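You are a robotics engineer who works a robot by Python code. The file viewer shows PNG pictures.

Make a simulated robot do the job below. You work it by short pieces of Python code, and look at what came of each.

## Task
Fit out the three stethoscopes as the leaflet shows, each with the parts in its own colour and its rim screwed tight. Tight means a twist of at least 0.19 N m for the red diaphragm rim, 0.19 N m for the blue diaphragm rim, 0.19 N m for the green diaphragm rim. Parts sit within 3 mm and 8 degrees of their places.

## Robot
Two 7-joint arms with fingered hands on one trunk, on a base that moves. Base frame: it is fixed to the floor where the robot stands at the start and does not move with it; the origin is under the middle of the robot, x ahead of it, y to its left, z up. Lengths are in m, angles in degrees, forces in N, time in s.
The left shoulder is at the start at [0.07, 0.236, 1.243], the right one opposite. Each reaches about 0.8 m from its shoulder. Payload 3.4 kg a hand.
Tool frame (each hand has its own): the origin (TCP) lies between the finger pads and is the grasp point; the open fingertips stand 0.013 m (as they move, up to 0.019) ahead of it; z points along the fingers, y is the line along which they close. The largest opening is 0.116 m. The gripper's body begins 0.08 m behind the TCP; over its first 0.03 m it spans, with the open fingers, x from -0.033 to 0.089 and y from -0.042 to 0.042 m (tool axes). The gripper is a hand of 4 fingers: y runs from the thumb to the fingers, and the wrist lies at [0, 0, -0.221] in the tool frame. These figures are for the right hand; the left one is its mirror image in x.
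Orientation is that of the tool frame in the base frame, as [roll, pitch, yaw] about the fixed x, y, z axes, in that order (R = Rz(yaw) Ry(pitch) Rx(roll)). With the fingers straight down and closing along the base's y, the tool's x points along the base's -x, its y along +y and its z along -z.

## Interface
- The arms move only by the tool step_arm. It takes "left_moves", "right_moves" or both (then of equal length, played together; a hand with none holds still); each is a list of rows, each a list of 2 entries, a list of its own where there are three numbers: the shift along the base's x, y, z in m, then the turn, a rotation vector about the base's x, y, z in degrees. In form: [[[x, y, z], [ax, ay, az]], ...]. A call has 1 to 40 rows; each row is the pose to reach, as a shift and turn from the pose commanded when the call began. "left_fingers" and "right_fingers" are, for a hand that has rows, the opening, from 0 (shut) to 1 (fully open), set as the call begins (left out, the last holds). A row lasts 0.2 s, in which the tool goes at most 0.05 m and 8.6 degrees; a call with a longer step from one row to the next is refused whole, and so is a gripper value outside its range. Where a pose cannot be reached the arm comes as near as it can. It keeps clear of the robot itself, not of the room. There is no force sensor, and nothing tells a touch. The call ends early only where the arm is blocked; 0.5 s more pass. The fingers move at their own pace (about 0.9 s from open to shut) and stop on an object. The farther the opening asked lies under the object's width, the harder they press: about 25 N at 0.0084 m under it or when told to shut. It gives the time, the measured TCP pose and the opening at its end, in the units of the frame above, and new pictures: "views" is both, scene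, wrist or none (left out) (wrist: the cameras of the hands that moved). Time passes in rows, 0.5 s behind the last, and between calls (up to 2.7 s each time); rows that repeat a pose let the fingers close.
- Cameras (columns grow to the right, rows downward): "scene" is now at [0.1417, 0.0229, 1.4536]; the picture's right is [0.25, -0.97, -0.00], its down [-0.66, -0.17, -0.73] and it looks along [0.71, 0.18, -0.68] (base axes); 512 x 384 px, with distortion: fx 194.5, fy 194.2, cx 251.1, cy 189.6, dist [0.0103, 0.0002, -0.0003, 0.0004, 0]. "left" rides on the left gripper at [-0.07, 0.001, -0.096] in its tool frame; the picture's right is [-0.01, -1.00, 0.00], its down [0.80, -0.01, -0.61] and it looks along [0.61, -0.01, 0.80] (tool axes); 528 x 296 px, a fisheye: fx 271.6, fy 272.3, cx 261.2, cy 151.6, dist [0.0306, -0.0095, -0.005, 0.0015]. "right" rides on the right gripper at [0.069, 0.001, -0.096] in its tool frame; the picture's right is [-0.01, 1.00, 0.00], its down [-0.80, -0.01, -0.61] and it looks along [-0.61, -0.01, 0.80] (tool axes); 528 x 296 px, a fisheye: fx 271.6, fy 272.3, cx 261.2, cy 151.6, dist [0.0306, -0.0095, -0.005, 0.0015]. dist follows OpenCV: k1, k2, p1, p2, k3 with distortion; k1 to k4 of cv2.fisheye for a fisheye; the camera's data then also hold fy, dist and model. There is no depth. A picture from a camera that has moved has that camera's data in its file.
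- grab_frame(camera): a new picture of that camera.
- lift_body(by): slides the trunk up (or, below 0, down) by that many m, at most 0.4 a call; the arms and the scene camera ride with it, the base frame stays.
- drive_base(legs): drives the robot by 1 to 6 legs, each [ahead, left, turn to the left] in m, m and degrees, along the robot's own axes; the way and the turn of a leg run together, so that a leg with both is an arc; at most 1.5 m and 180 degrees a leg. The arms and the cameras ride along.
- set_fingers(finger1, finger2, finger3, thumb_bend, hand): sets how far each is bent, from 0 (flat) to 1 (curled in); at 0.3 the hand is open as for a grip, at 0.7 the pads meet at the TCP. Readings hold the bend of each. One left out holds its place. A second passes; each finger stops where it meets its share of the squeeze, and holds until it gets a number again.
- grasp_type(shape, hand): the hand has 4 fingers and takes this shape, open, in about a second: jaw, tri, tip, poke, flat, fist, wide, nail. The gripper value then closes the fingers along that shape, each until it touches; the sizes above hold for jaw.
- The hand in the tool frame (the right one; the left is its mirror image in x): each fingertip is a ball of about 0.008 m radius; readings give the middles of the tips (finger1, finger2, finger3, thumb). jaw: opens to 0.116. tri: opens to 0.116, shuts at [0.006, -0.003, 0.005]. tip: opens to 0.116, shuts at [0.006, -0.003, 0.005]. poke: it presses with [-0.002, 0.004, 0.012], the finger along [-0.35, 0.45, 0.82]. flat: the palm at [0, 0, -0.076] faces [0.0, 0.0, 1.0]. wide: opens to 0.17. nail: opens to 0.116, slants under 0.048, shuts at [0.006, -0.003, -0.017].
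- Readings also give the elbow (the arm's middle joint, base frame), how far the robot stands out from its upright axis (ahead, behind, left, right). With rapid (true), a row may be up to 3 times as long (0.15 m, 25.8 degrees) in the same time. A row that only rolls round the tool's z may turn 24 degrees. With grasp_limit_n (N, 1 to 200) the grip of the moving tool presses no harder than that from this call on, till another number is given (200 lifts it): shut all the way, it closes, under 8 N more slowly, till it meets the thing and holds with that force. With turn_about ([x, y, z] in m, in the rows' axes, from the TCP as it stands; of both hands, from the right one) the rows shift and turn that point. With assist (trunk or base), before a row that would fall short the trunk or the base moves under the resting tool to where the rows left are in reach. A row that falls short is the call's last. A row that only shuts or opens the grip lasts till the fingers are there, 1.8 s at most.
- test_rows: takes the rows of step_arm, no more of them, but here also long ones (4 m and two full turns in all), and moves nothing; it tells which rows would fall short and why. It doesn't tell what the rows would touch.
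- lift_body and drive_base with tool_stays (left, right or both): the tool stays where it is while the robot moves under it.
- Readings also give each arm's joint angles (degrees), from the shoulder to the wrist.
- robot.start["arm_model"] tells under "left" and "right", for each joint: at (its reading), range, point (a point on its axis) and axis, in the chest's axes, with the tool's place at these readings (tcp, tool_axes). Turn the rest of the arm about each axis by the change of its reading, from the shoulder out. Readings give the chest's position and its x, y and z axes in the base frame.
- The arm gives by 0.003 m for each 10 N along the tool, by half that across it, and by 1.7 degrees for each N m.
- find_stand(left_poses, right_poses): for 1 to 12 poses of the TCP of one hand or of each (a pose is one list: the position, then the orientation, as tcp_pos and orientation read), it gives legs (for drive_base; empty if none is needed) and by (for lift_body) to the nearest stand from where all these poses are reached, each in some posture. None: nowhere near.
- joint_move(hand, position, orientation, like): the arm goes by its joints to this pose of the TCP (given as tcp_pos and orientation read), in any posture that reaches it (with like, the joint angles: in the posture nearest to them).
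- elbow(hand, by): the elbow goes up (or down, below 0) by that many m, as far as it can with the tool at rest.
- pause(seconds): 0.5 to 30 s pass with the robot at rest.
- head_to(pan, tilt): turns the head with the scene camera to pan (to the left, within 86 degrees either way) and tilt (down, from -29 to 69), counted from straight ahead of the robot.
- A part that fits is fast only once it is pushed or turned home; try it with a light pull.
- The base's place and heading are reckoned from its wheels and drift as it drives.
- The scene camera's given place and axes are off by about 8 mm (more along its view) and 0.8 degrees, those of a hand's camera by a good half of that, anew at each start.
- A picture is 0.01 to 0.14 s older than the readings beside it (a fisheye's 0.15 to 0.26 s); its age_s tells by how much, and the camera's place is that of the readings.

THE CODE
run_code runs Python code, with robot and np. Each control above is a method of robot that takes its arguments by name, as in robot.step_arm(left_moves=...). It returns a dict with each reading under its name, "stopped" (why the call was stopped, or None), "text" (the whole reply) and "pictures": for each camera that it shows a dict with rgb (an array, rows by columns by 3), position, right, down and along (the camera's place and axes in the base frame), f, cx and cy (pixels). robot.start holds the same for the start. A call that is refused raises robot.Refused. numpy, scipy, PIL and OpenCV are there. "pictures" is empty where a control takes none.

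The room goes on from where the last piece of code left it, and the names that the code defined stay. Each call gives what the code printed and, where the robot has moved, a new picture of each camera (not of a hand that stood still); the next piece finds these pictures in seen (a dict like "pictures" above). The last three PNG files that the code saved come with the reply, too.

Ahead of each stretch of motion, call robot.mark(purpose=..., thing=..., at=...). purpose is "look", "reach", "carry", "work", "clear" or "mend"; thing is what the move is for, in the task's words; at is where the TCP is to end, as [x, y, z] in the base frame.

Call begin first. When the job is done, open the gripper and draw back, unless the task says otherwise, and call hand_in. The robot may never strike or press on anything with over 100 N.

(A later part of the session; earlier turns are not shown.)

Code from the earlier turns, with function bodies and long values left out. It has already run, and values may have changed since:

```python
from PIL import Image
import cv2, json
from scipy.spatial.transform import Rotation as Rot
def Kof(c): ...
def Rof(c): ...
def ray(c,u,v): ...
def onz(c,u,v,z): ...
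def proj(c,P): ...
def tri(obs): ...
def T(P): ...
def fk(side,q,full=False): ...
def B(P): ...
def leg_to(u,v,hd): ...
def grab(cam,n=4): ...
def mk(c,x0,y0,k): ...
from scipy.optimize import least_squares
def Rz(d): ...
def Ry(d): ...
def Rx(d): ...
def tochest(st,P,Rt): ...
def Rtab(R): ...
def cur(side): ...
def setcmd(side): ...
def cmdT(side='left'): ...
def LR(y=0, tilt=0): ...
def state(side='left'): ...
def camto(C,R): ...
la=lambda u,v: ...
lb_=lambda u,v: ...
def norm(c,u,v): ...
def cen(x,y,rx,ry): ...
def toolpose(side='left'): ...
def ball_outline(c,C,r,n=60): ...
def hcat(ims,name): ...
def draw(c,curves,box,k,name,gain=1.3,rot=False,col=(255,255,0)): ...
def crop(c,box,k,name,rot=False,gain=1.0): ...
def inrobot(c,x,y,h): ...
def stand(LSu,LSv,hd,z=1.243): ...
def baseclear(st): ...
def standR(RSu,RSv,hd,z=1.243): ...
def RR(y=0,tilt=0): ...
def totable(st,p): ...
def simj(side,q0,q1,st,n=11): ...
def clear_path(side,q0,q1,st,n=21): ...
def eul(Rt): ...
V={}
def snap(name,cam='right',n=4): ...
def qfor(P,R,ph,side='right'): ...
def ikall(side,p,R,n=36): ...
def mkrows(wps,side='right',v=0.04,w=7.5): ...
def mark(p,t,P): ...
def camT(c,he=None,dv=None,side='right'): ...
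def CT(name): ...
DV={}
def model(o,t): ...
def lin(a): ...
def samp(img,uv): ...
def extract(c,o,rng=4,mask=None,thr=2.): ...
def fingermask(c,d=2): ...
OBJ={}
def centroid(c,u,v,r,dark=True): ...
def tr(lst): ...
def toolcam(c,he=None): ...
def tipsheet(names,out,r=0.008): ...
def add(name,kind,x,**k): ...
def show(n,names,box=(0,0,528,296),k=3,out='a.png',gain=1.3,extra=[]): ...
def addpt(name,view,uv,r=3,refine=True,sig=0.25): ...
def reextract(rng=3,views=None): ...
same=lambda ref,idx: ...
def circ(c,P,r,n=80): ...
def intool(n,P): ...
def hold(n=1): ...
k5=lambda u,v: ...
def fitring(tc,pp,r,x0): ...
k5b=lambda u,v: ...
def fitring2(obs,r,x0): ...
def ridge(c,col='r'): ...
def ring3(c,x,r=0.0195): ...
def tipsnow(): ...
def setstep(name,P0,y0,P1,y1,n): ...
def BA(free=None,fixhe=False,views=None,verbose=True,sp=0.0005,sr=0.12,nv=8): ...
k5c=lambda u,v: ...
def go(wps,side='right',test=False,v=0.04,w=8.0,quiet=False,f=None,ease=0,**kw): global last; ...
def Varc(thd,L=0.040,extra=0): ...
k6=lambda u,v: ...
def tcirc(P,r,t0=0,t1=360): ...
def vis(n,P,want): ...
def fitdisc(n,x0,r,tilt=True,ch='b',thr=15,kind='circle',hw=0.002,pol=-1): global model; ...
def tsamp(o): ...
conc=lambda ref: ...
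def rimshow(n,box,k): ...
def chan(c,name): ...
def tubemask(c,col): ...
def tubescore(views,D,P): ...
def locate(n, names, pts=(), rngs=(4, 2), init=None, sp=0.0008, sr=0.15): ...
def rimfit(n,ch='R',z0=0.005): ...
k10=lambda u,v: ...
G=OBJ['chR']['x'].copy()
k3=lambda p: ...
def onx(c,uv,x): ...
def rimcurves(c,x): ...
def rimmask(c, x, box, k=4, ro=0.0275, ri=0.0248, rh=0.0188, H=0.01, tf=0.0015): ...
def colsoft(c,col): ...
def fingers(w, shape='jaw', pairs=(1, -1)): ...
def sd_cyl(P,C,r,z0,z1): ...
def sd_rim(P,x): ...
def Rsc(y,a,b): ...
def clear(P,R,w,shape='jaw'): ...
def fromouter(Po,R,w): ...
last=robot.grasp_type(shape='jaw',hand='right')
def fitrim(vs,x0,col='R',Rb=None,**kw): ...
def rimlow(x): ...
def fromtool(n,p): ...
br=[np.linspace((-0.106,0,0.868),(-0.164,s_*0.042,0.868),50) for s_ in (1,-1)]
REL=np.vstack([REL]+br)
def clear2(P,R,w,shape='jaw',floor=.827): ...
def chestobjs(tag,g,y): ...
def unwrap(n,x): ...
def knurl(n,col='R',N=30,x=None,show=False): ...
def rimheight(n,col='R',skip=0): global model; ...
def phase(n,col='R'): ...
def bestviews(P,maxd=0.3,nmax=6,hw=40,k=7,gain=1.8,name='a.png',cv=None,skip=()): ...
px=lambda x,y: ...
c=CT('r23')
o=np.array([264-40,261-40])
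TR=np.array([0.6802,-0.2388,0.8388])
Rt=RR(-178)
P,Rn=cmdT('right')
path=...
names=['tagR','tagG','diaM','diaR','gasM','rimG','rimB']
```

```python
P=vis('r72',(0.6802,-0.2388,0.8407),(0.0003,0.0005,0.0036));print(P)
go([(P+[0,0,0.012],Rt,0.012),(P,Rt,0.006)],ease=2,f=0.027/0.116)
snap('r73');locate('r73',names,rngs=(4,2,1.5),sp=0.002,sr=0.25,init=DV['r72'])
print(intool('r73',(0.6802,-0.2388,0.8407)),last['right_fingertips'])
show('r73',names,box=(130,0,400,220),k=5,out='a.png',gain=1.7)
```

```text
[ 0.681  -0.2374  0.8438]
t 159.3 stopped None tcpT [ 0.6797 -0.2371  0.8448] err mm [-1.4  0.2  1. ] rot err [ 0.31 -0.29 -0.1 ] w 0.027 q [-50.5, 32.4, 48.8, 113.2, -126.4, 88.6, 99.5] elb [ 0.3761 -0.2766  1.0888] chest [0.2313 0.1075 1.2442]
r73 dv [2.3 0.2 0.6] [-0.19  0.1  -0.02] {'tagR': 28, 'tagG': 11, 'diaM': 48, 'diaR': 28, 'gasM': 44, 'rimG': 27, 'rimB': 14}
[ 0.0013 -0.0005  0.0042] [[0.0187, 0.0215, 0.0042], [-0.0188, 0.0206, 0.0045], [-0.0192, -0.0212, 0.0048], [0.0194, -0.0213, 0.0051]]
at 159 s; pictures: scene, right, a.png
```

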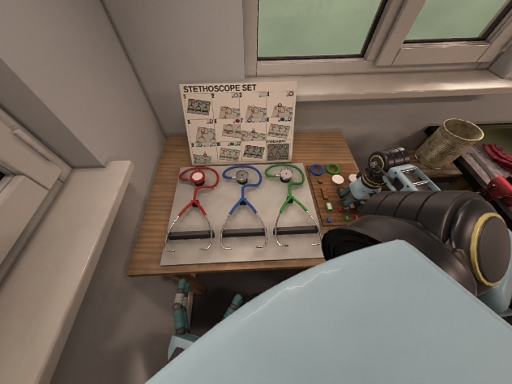

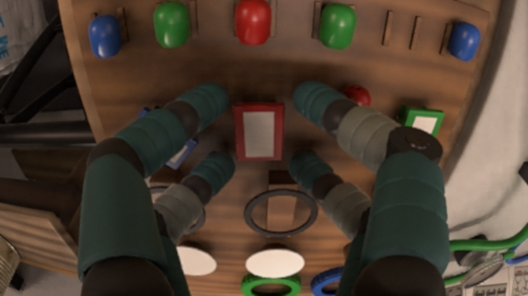

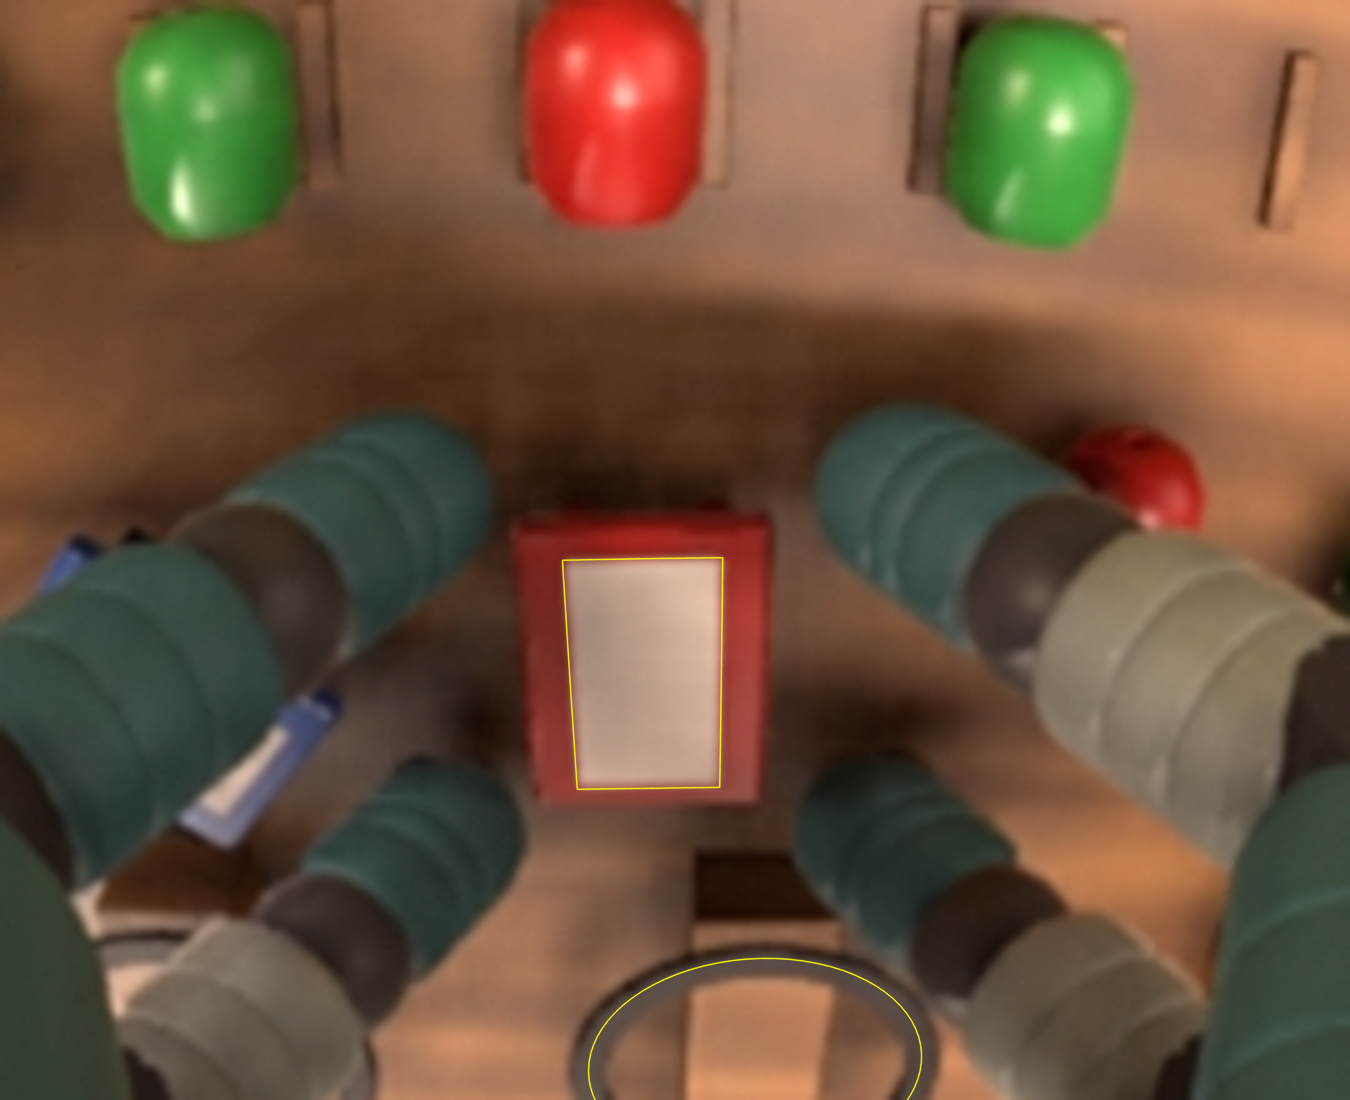

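```python
P=vis('r73',(0.6802,-0.2388,0.8407),(0.0003,0.0005,0.0034));print(P)
go([(P,Rt)],quiet=True)
go(hold(3),f=0.013/0.116,grasp_limit_n=3)
print(last['right_fingertips'])
def fitlabel(n,x0):
    c=V[n];tc=toolcam(c);m=fingermask(c,1);x=np.r_[x0,0,0,0].astype(float) if len(x0)==3 else np.array(x0,float)
    global model
    old=model
    def pts(x,t):
        q=old(dict(kind='rect',x=np.array([0,0,0,0,0.0123,0.0067])),t);return x[:3]+q@Rot.from_rotvec(x[3:]).as_matrix().T
    try:
        for rng in (7,3,1.5):
            o=dict(kind='rect',x=x,ch='g',thr=6,pol=-1);model=lambda o,t:pts(o['x'],t);e=extract(tc,o,rng,m)
            f_=lambda y:np.r_[((proj(tc,pts(y,e[:,0]))-e[:,1:3])*e[:,3:5]).sum(1),y[3:5]*1.0]
            so=least_squares(f_,x,loss='soft_l1',f_scale=0.3,x_scale=[1e-3]*3+[.03]*3);x=so.x
    finally: model=old
    print('label in tool',np.round(x[:3]*1e3,1),'rot',np.round(np.degrees(x[3:]),1),'n',len(e))
    return x,proj(tc,pts(x,np.linspace(0,3.999,81)))
fitlabel('r73',[0.001,0,0.004])
snap('r74');xl,cv=fitlabel('r74',[0.001,0,0.004])
draw(V['r74'],[cv],(170,50,360,210),6,'a.png',gain=1.8)
```

```text
[ 0.6801 -0.2384  0.843 ]
t 160.9 stopped None tcpT [ 0.6784 -0.2382  0.843 ] err mm [-1.7  0.2  0. ] rot err [ 0.31 -0.29 -0.1 ] w 0.0184 q [-50.6, 32.2, 48.9, 113.2, -126.5, 88.5, 99.3] elb [ 0.3743 -0.2747  1.0903] chest [0.2313 0.1075 1.2442]
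[[0.0187, 0.0169, 0.0036], [-0.0194, 0.0159, 0.0034], [-0.0189, -0.0174, 0.0038], [0.0193, -0.0165, 0.0037]]
label in tool [ 0.1 -0.5  6.3] rot [ 0.2 -0.2 -0.1] n 28
label in tool [-1.1  0.7  4. ] rot [1.7 0.1 2.4] n 28
at 161 s; pictures: scene, right, a.png
```

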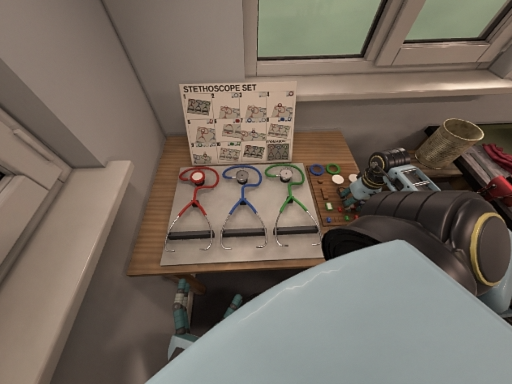

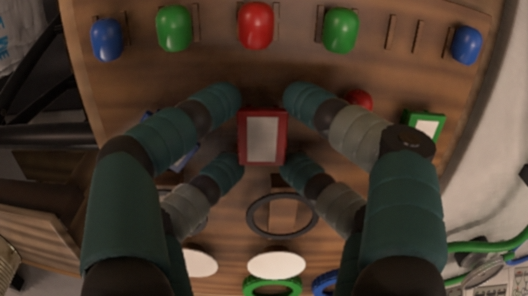

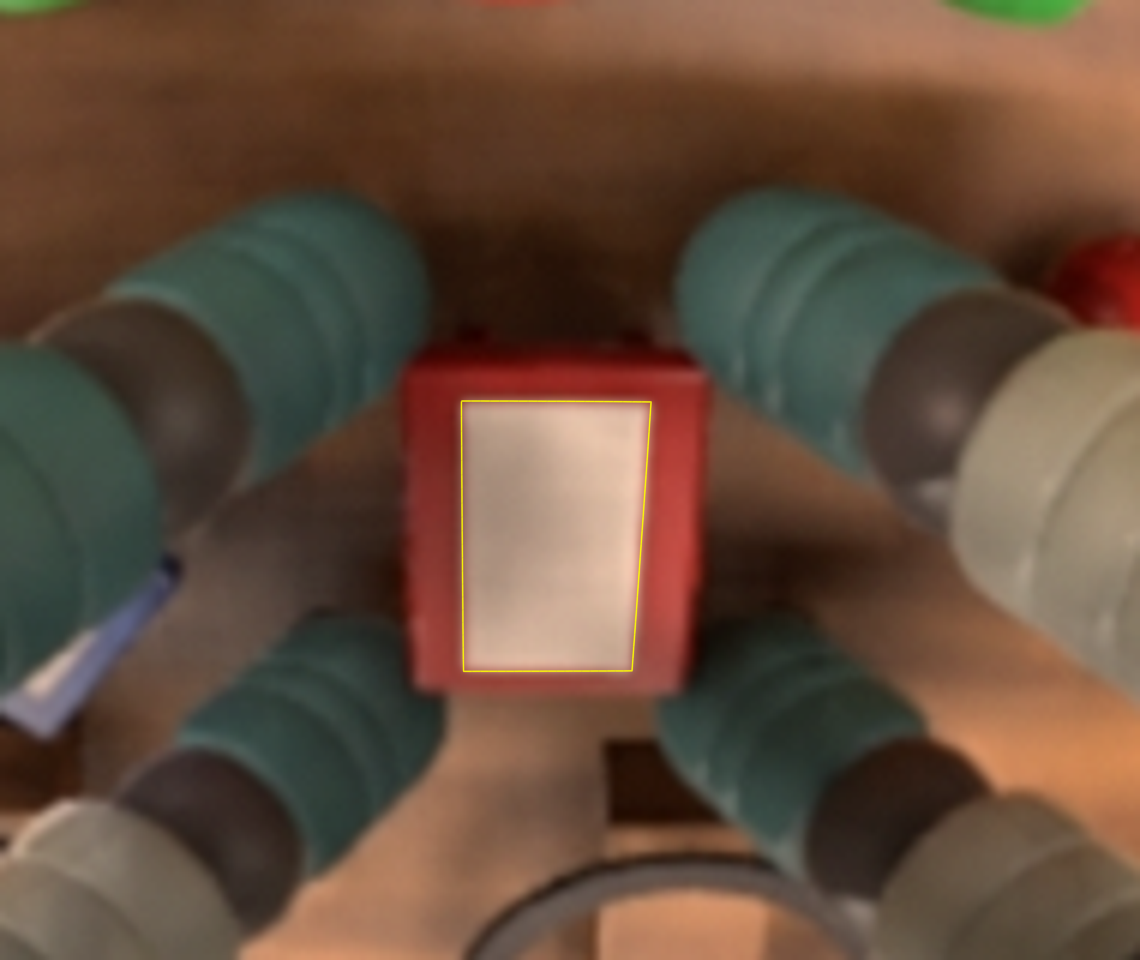

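```python
mark('carry','red tag',(0.7318,0.3123,0.878))
P=cmdT('right')[0];Rt2=RR(-177.6)
path=[(P+[0,0,0.02],Rt,0.012),(P+[0.004,0.03,0.06],Rt,0.03),((0.728,0.27,0.912),Rt2,0.046),((0.7318,0.3123,0.898),Rt2,0.025)]
go(path,ease=2)
snap('r75');xl,cv=fitlabel('r75',xl)
c=CT('r75')
draw(V['r75'],[cv,proj(c,REL[:400]+[G[0],G[1],0])]+[proj(c,b_+[G[0],G[1],0]) for b_ in br],(0,0,528,296),3,'a.png',gain=1.5)
l=snap('l24','left');crop(l,(100,10,210,90),10,'b.png',gain=1.3)
```

```text
t 165.8 stopped None tcpT [0.7319 0.3122 0.8977] err mm [ 0.1 -0.1 -0.3] rot err [ 0.01 -0.2  -0.2 ] w 0.0185 q [46.4, 12.8, -44.2, 75.3, -141.1, 103.0, 159.1] elb [0.6142 0.031  1.0717] chest [0.231  0.1093 1.243 ]
label in tool [-0.8  0.9  3.7] rot [2.8 0.2 4.3] n 28
at 166 s; pictures: scene, right, a.png, b.png
```

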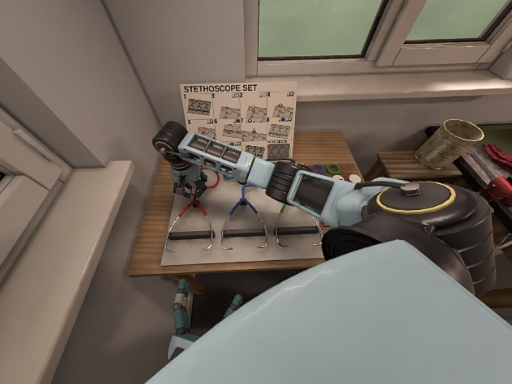

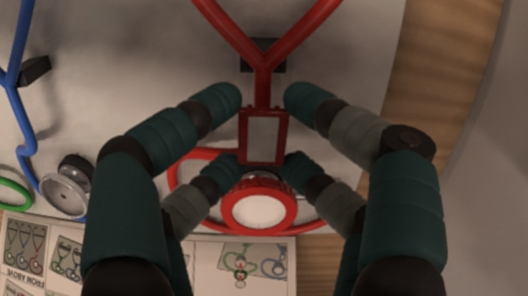

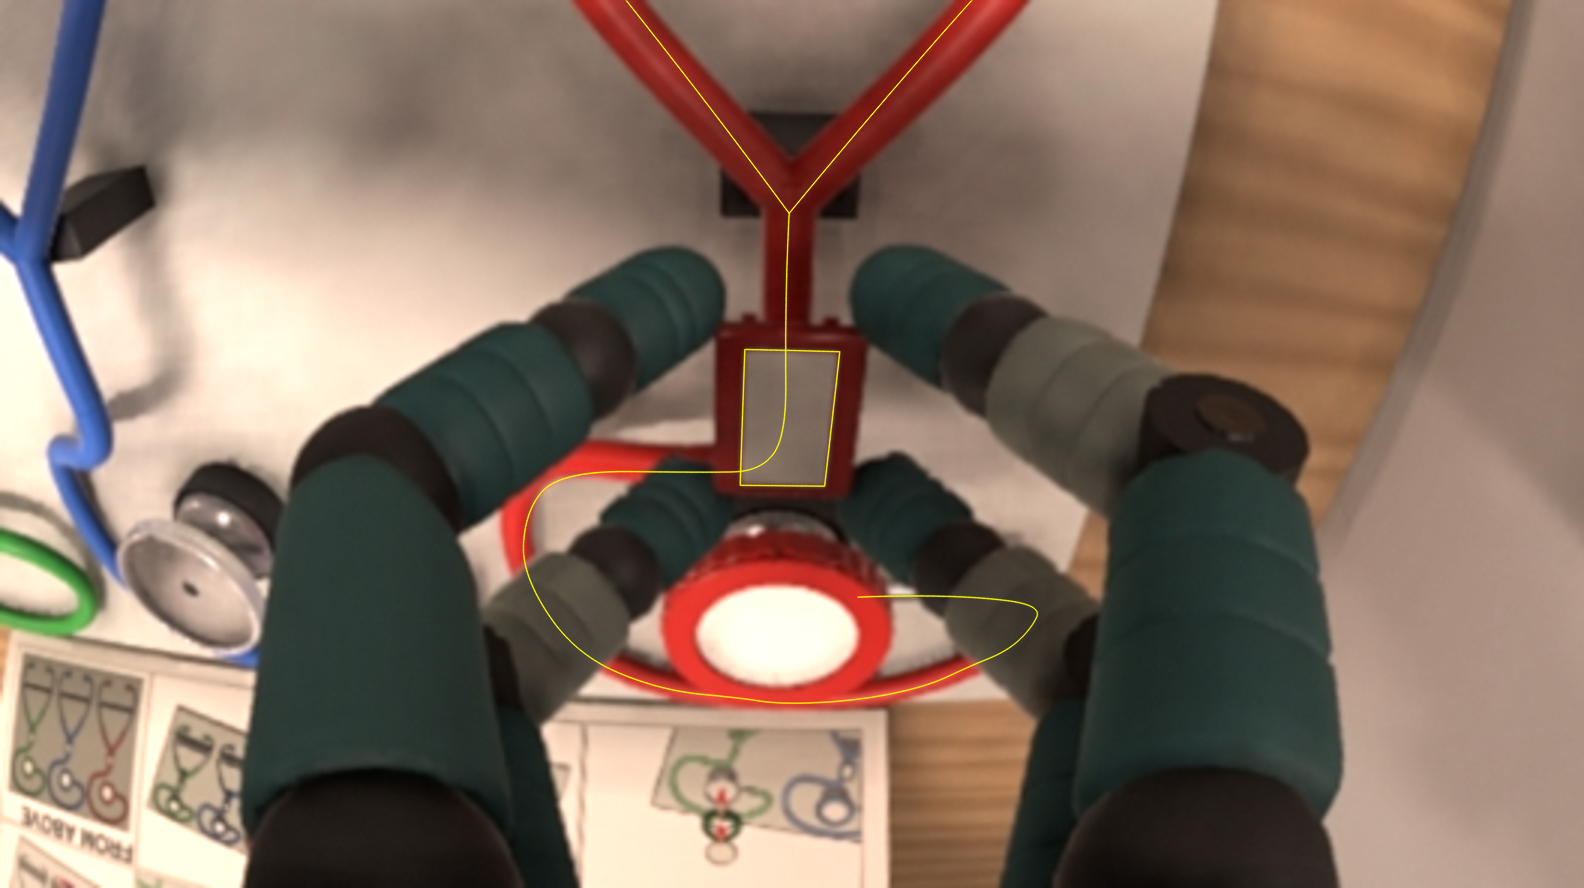

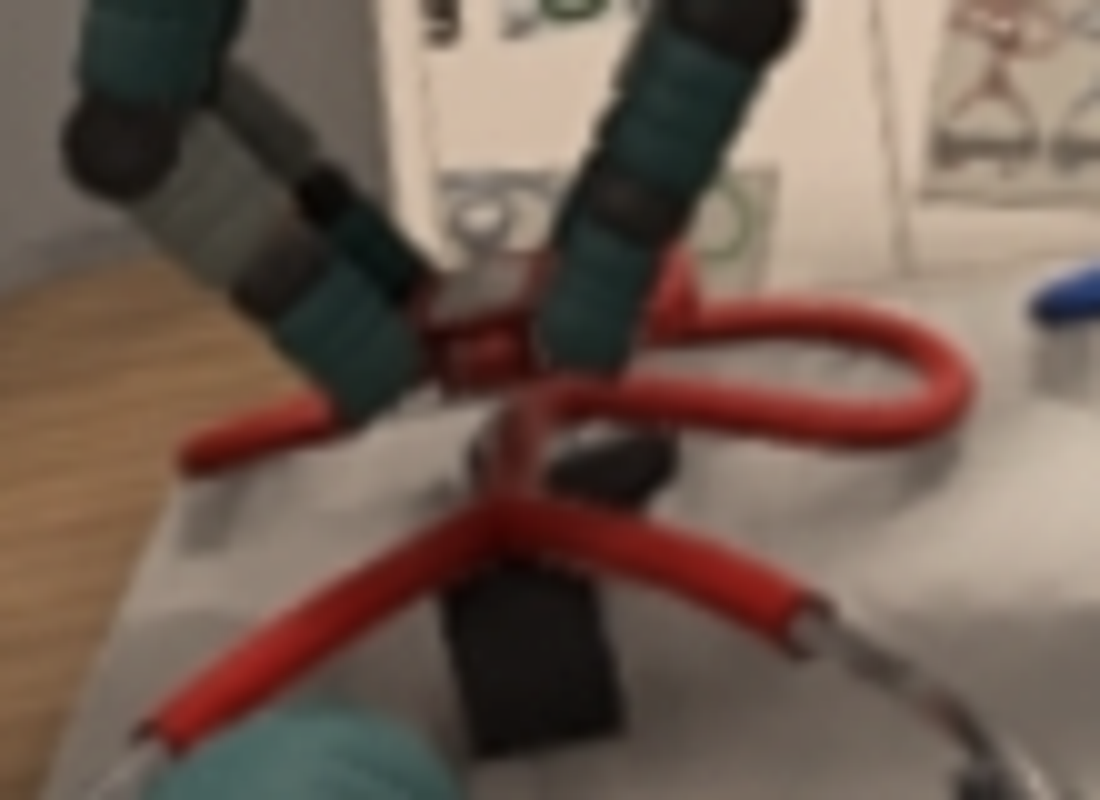

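```python
add('rimRed','circle',[G[0],G[1],0.8695,0.0188],ch='R',thr=4,pol=1)
uv=centroid(V['r75'],*k3((191,589)),2.5)
locate('r75',['rimRed'],pts=[('chB',np.array(uv))],rngs=(4,2,1.5),sp=0.0015,sr=0.2)
def tubeedges(n,g,z,us,col='R',r=0.0047):
    c=CT(n);m=fingermask(V[n],1);img=colsoft(V[n],col);out=[]
    for u_ in us:
        P=np.array([u_,g[1],z]);d=P-c['position'];s_=np.cross([1,0,0],d);s_/=np.linalg.norm(s_)
        ss=np.linspace(-0.009,0.009,181);uv=proj(c,P+ss[:,None]*s_)
        if uv.min()<1 or uv[:,0].max()>526 or uv[:,1].max()>294 or m[np.round(uv[:,1]).astype(int),np.round(uv[:,0]).astype(int)].any(): continue
        p=samp(img,uv);i=np.where(p>0.5)[0]
        if len(i)<20 or i[0]==0 or i[-1]==180: continue
        out.append((P+s_*(ss[i[0]]+ss[i[-1]])/2,s_,ss[i[-1]]-ss[i[0]]))
    return out
rows=[]
for n in ['r75','r52','r53','r54','r39','r56','r63','r66','r67','r59']:
    e=tubeedges(n,G,0.868,np.arange(0.716,0.751,0.004))
    if e:
        P=np.mean([t[0] for t in e],0);s_=e[0][1];rows.append((s_[1],s_[2],s_[1]*P[1]+s_[2]*P[2]));print(n,len(e),np.round(P,4),np.round(s_,2),'dia',np.round(np.mean([t[2] for t in e]),4))
A=np.array(rows);print(np.linalg.lstsq(A[:,:2],A[:,2],rcond=None)[0])
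ims=[]
for n in ['r54','r67','r75']:
    c=CT(n);uv=proj(c,(0.73,G[1],0.868))[0].astype(int)
    ims.append(draw(V[n],[proj(c,(u_,G[1],0.868)) for u_ in (0.700,0.708,0.732,0.754)],(uv[0]-60,uv[1]-70,uv[0]+60,uv[1]+50),5,None,gain=1.8))
hcat(ims,'a.png')
```

```text
r75 dv [2.8 0.6 0. ] [-0.19  0.01 -0.13] {'rimRed': 48}
r75 4 [0.722  0.3125 0.868 ] [-0.    1.    0.02] dia 0.0081
r52 2 [0.718  0.3128 0.8677] [ 0.    0.87 -0.49] dia 0.0108
r53 4 [0.722  0.3132 0.8674] [ 0.    0.84 -0.54] dia 0.01
r54 4 [0.722  0.3131 0.8675] [ 0.    0.83 -0.55] dia 0.0099
r39 7 [0.736  0.3121 0.8681] [ 0.    0.91 -0.42] dia 0.0086
r56 9 [0.732  0.3122 0.868 ] [-0.    0.86  0.52] dia 0.0091
r63 9 [0.732  0.3121 0.8679] [-0.    0.87  0.5 ] dia 0.0091
r67 9 [0.732  0.3124 0.8681] [-0.    0.83  0.56] dia 0.0091
r59 4 [0.742  0.3141 0.8671] [ 0.    0.9  -0.44] dia 0.0085
[0.3127 0.8671]
at 166 s; pictures: a.png
```

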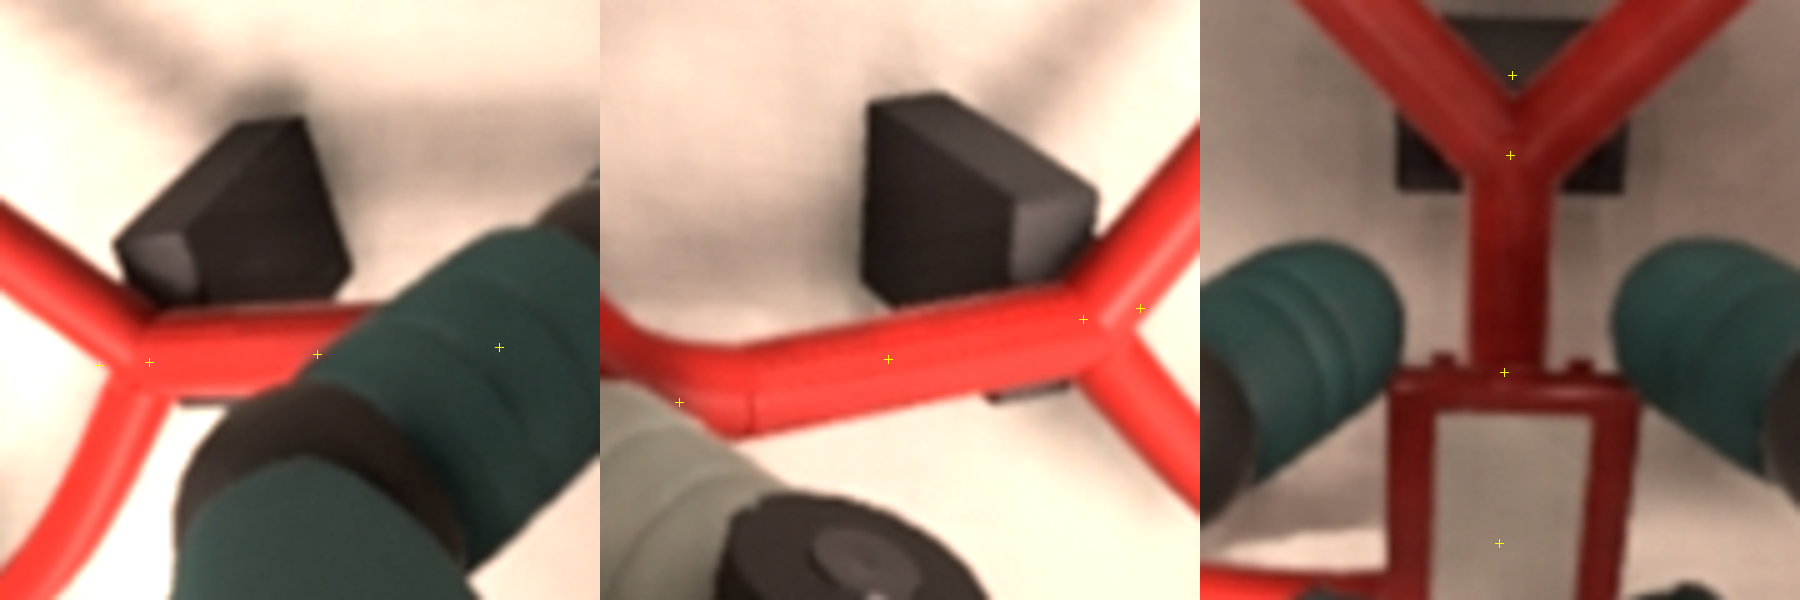

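```python
def leaf(n,v0,v1,s0,s1,ppm=6000,u0=0.9085,ang=27.5):
    vv,ss=np.meshgrid(np.arange(v0,v1,-1/ppm),np.arange(s1,s0,-1/ppm))
    P=np.stack([u0+ss*np.sin(np.radians(ang)),vv,0.82+ss*np.cos(np.radians(ang))],-1).reshape(-1,3)
    uv=proj(CT(n),P).reshape(*vv.shape,2).astype(np.float32)
    return cv2.remap(V[n]['rgbf'].astype(np.float32),uv[...,0],uv[...,1],cv2.INTER_LANCZOS4)
ims=[np.clip(leaf(n,0.40,-0.04,0,0.13,4000)*1.4,0,255).astype(np.uint8) for n in ('r39','r40','r41')]
Image.fromarray(np.vstack(ims)).save('a.png')
ims=[np.clip(leaf(n,0.40,-0.04,0,0.13,4000)*1.4,0,255).astype(np.uint8) for n in ('r75','r59','r64')]
Image.fromarray(np.vstack(ims)).save('b.png')
```

```text
at 166 s; pictures: a.png, b.png
```

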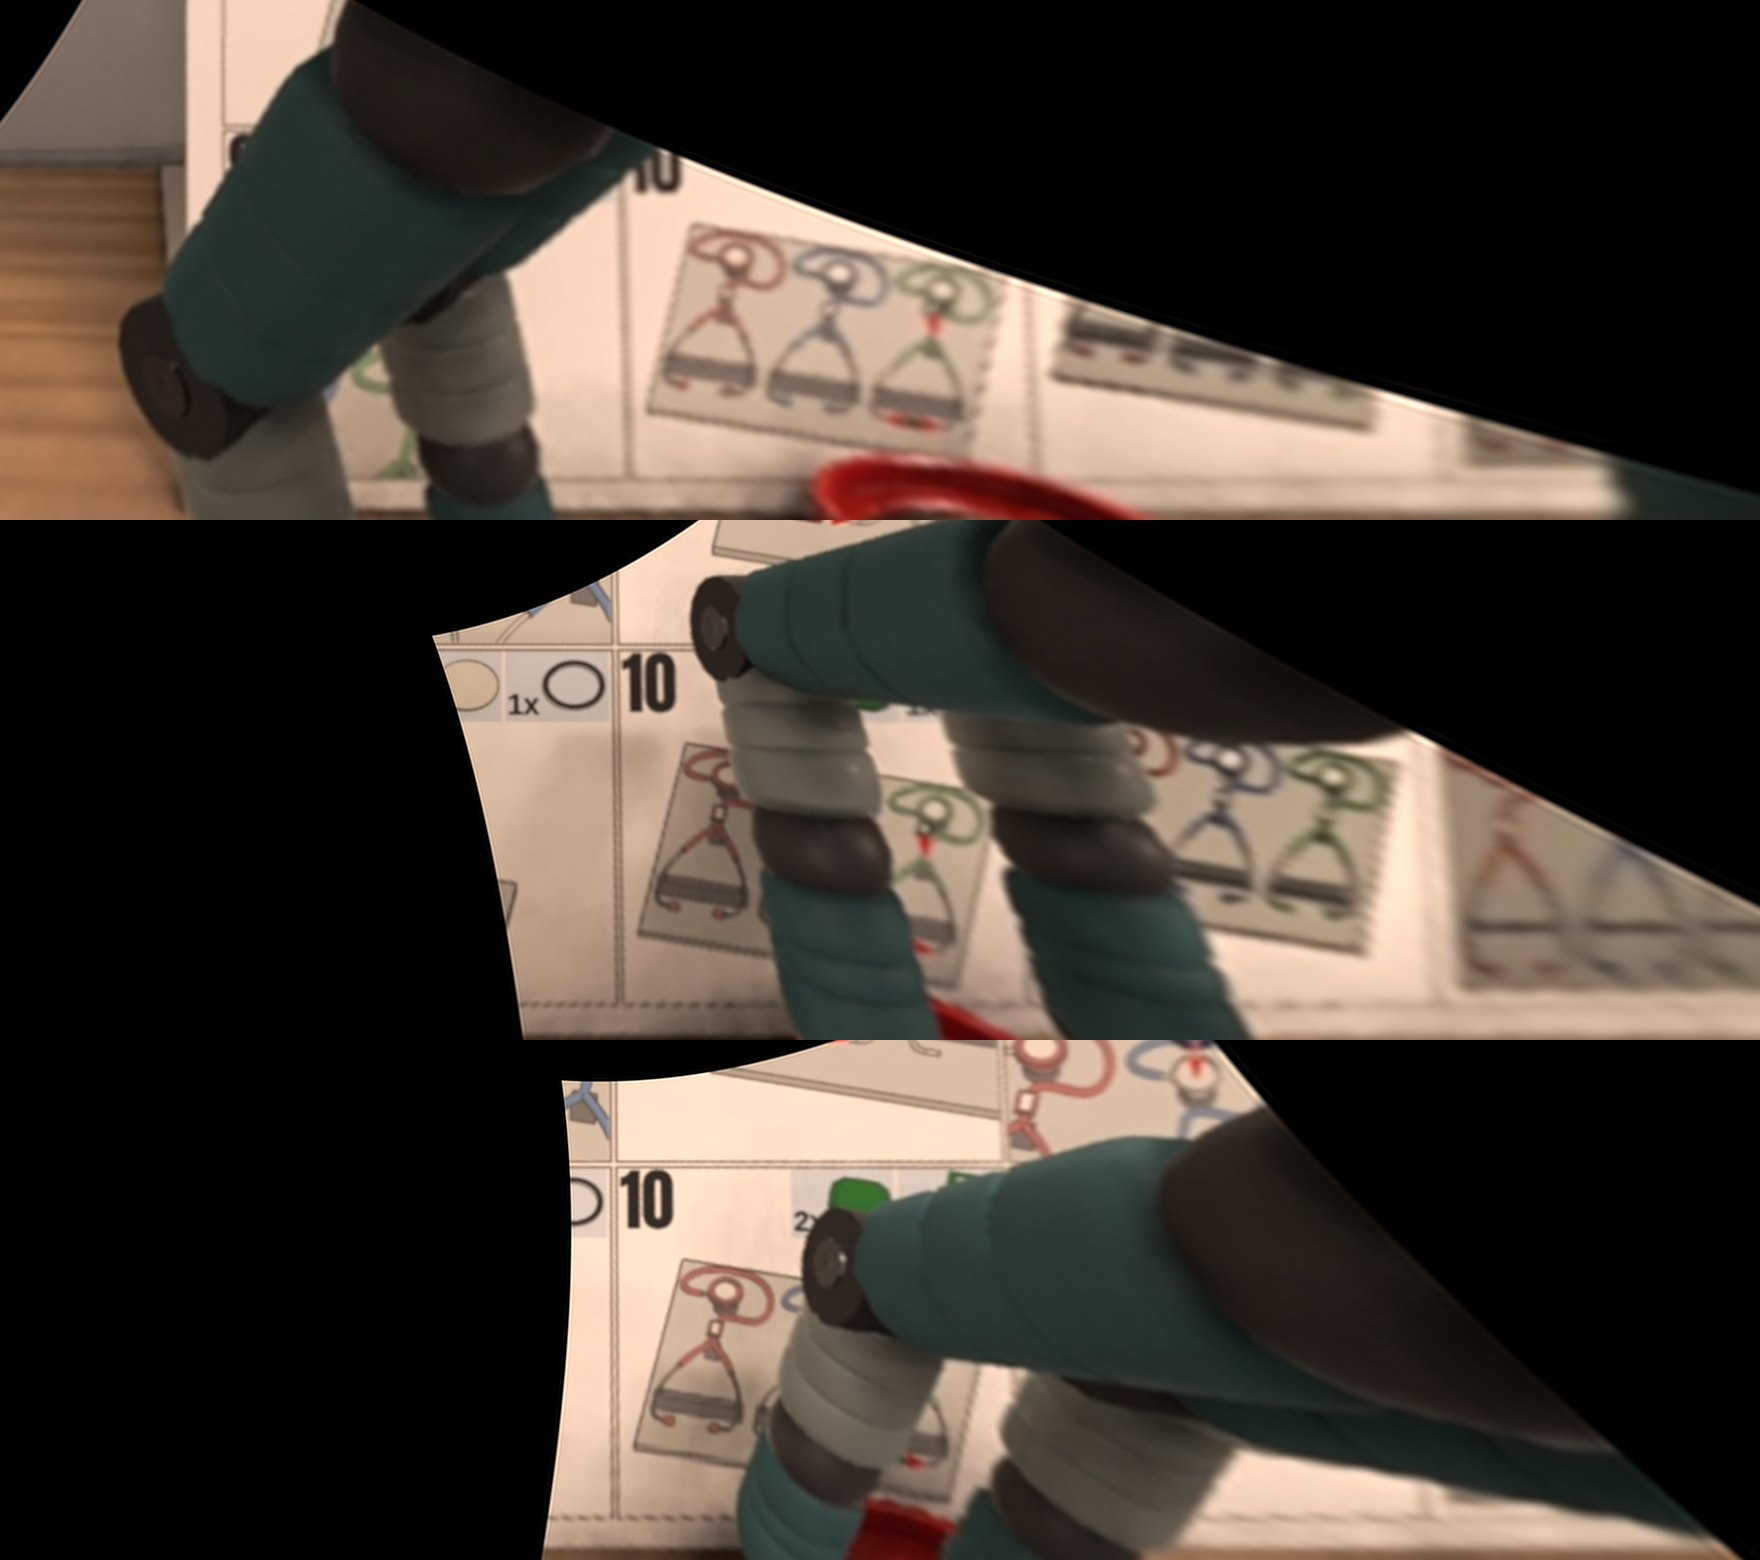

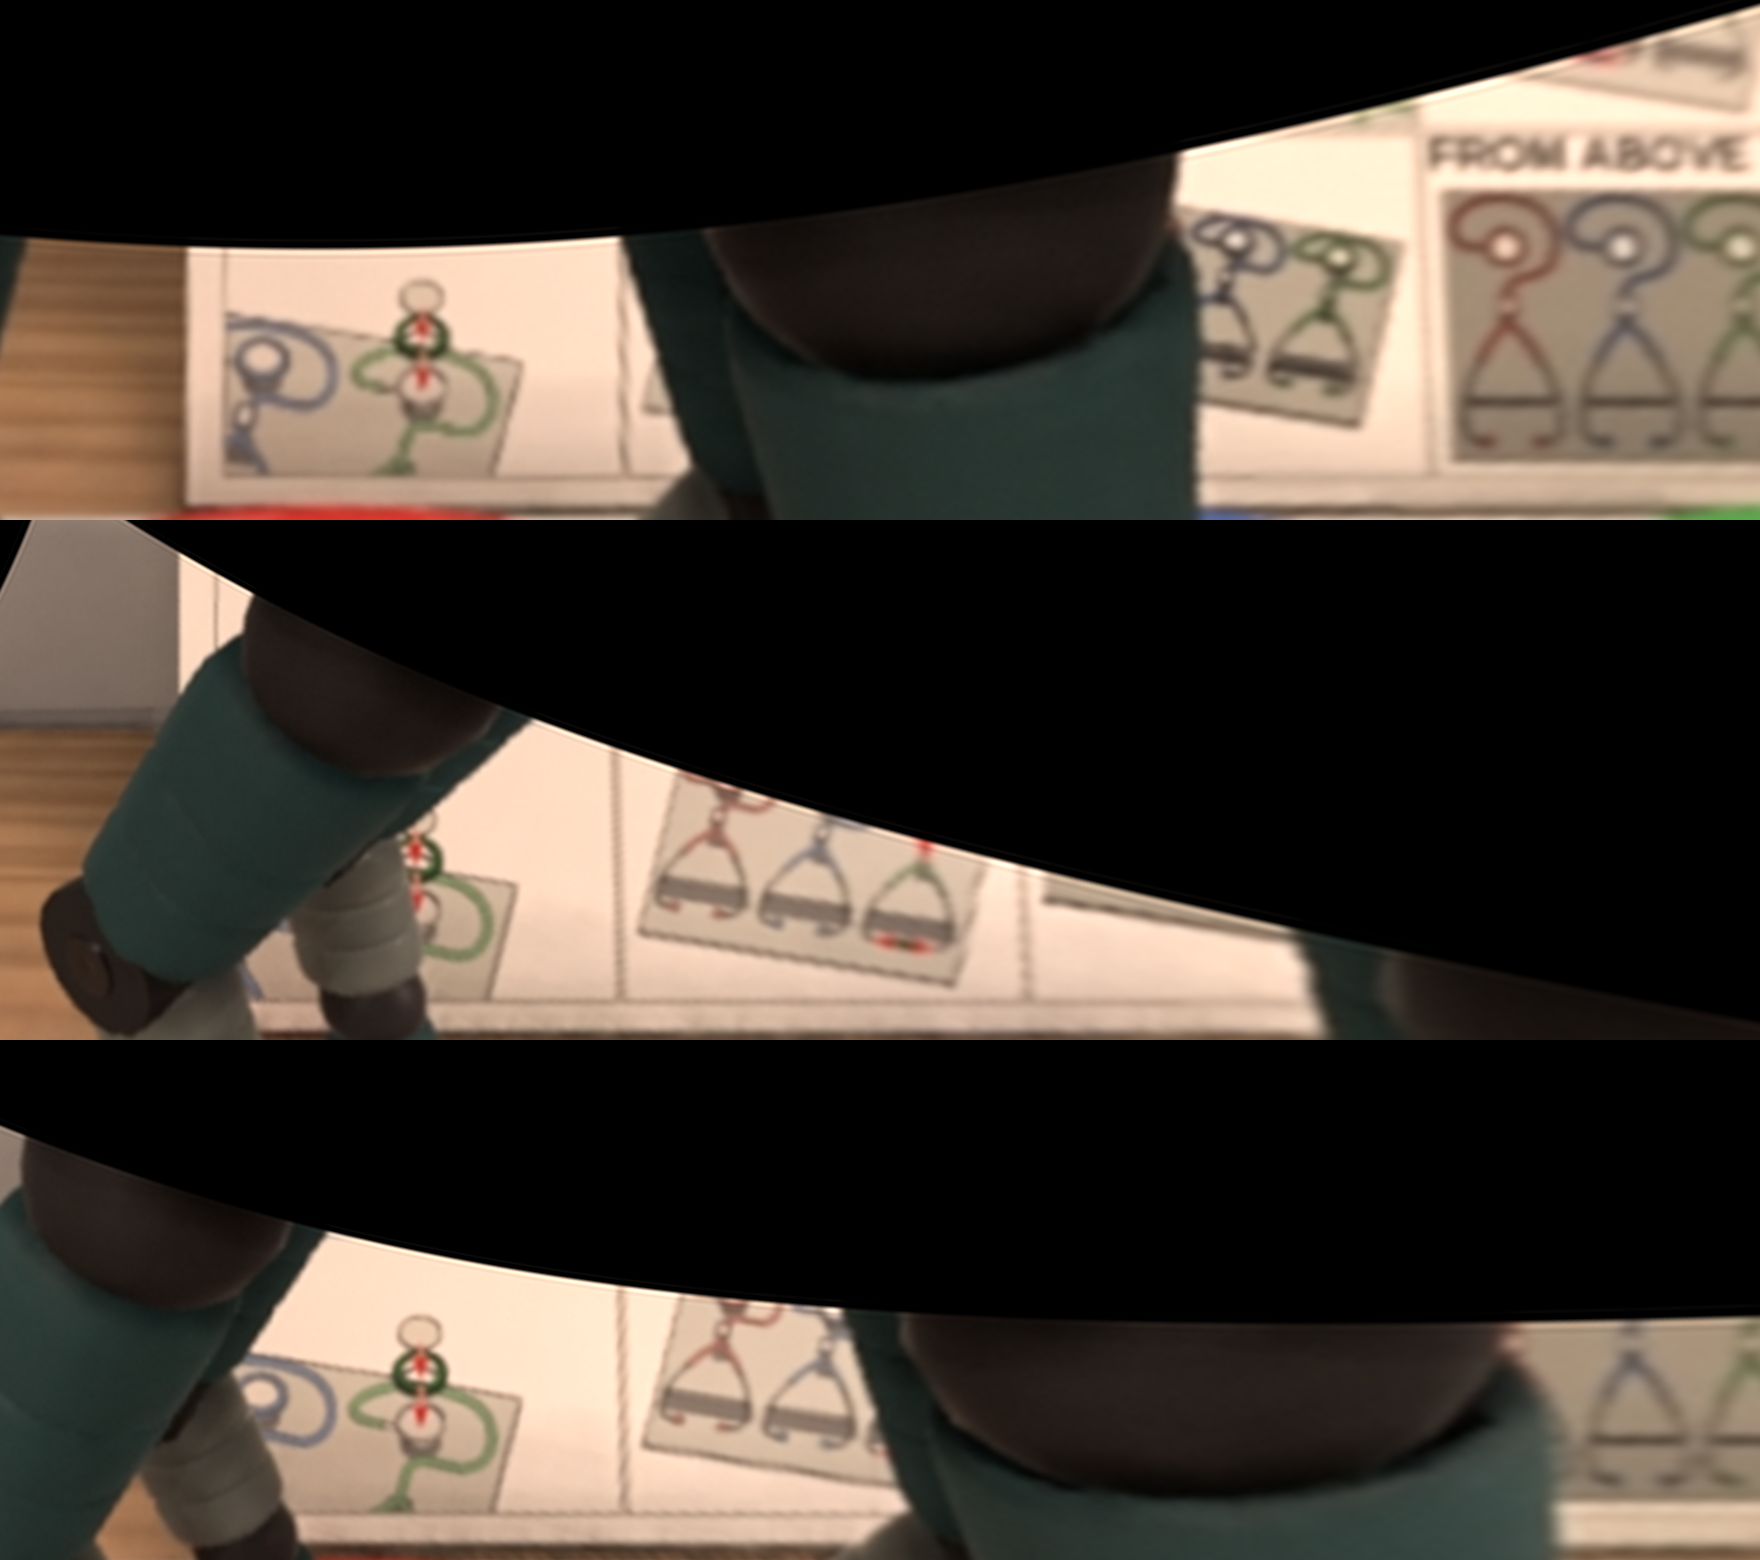

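```python
I=leaf('r75',0.045,-0.06,0.005,0.09,14000)
g=I.mean(2)
def cen(g,x,y,r):
    yy_,xx_=np.mgrid[:g.shape[0],:g.shape[1]]
    for _ in range(6):
        d=np.hypot(xx_-x,yy_-y);w=np.where(d<r,g,0);lo=np.percentile(g[d<r],45);w=np.clip(w-lo,0,None);x,y=(xx_*w).sum()/w.sum(),(yy_*w).sum()/w.sum()
    return round(x,1),round(y,1)
f_=lambda x,y:((x-1420)*3.5,(y-160)*3.5)
for X,dx in ((1505,3),(1622,3),(1741,3)):
    a_=cen(g,*f_(X,247),60);b_=cen(I[...,2],*f_(X+dx,305),32)
    x0=int(f_(X+6,0)[0]);pr=g[780:920,x0-90:x0+90].mean(1);w=np.clip(np.percentile(pr,40)-pr,0,None);yb=780+(w*np.arange(140)).sum()/w.sum()
    print(a_,b_,round(yb,1),'ratio',round((b_[1]-a_[1])/(yb-a_[1]),4))
Image.fromarray(np.clip(I*1.3,0,255).astype(np.uint8)).save('a.png')
bestviews((0.592,0.24,0.862),hw=60,k=5,name='b.png',cv=lambda c:[proj(c,np.linspace((0.592,0.05,0.865),(0.592,0.40,0.865),50))])
```

```text
(np.float64(298.7), np.float64(303.4)) (np.float64(301.4), np.float64(509.8)) 846.2 ratio 0.3803
(np.float64(708.8), np.float64(304.3)) (np.float64(725.1), np.float64(510.7)) 846.1 ratio 0.381
(np.float64(1122.3), np.float64(304.8)) (np.float64(1124.1), np.float64(506.1)) 846.2 ratio 0.3718
(np.float64(0.148), 'r46', array([ 71., 116.]), array([0.686, 0.293, 0.963]))
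(np.float64(0.191), 'r44', array([ 86., 104.]), array([0.706, 0.305, 1.001]))
(np.float64(0.289), 'r53', array([ 18., 202.]), array([0.815, 0.382, 0.977]))
(np.float64(0.292), 'r62', array([484., 230.]), array([0.863, 0.264, 0.968]))
(np.float64(0.293), 'r52', array([ 25., 192.]), array([0.815, 0.381, 0.99 ]))
(np.float64(0.295), 'r11', array([228., 288.]), array([0.86 , 0.272, 0.981]))
at 166 s; pictures: a.png, b.png
```

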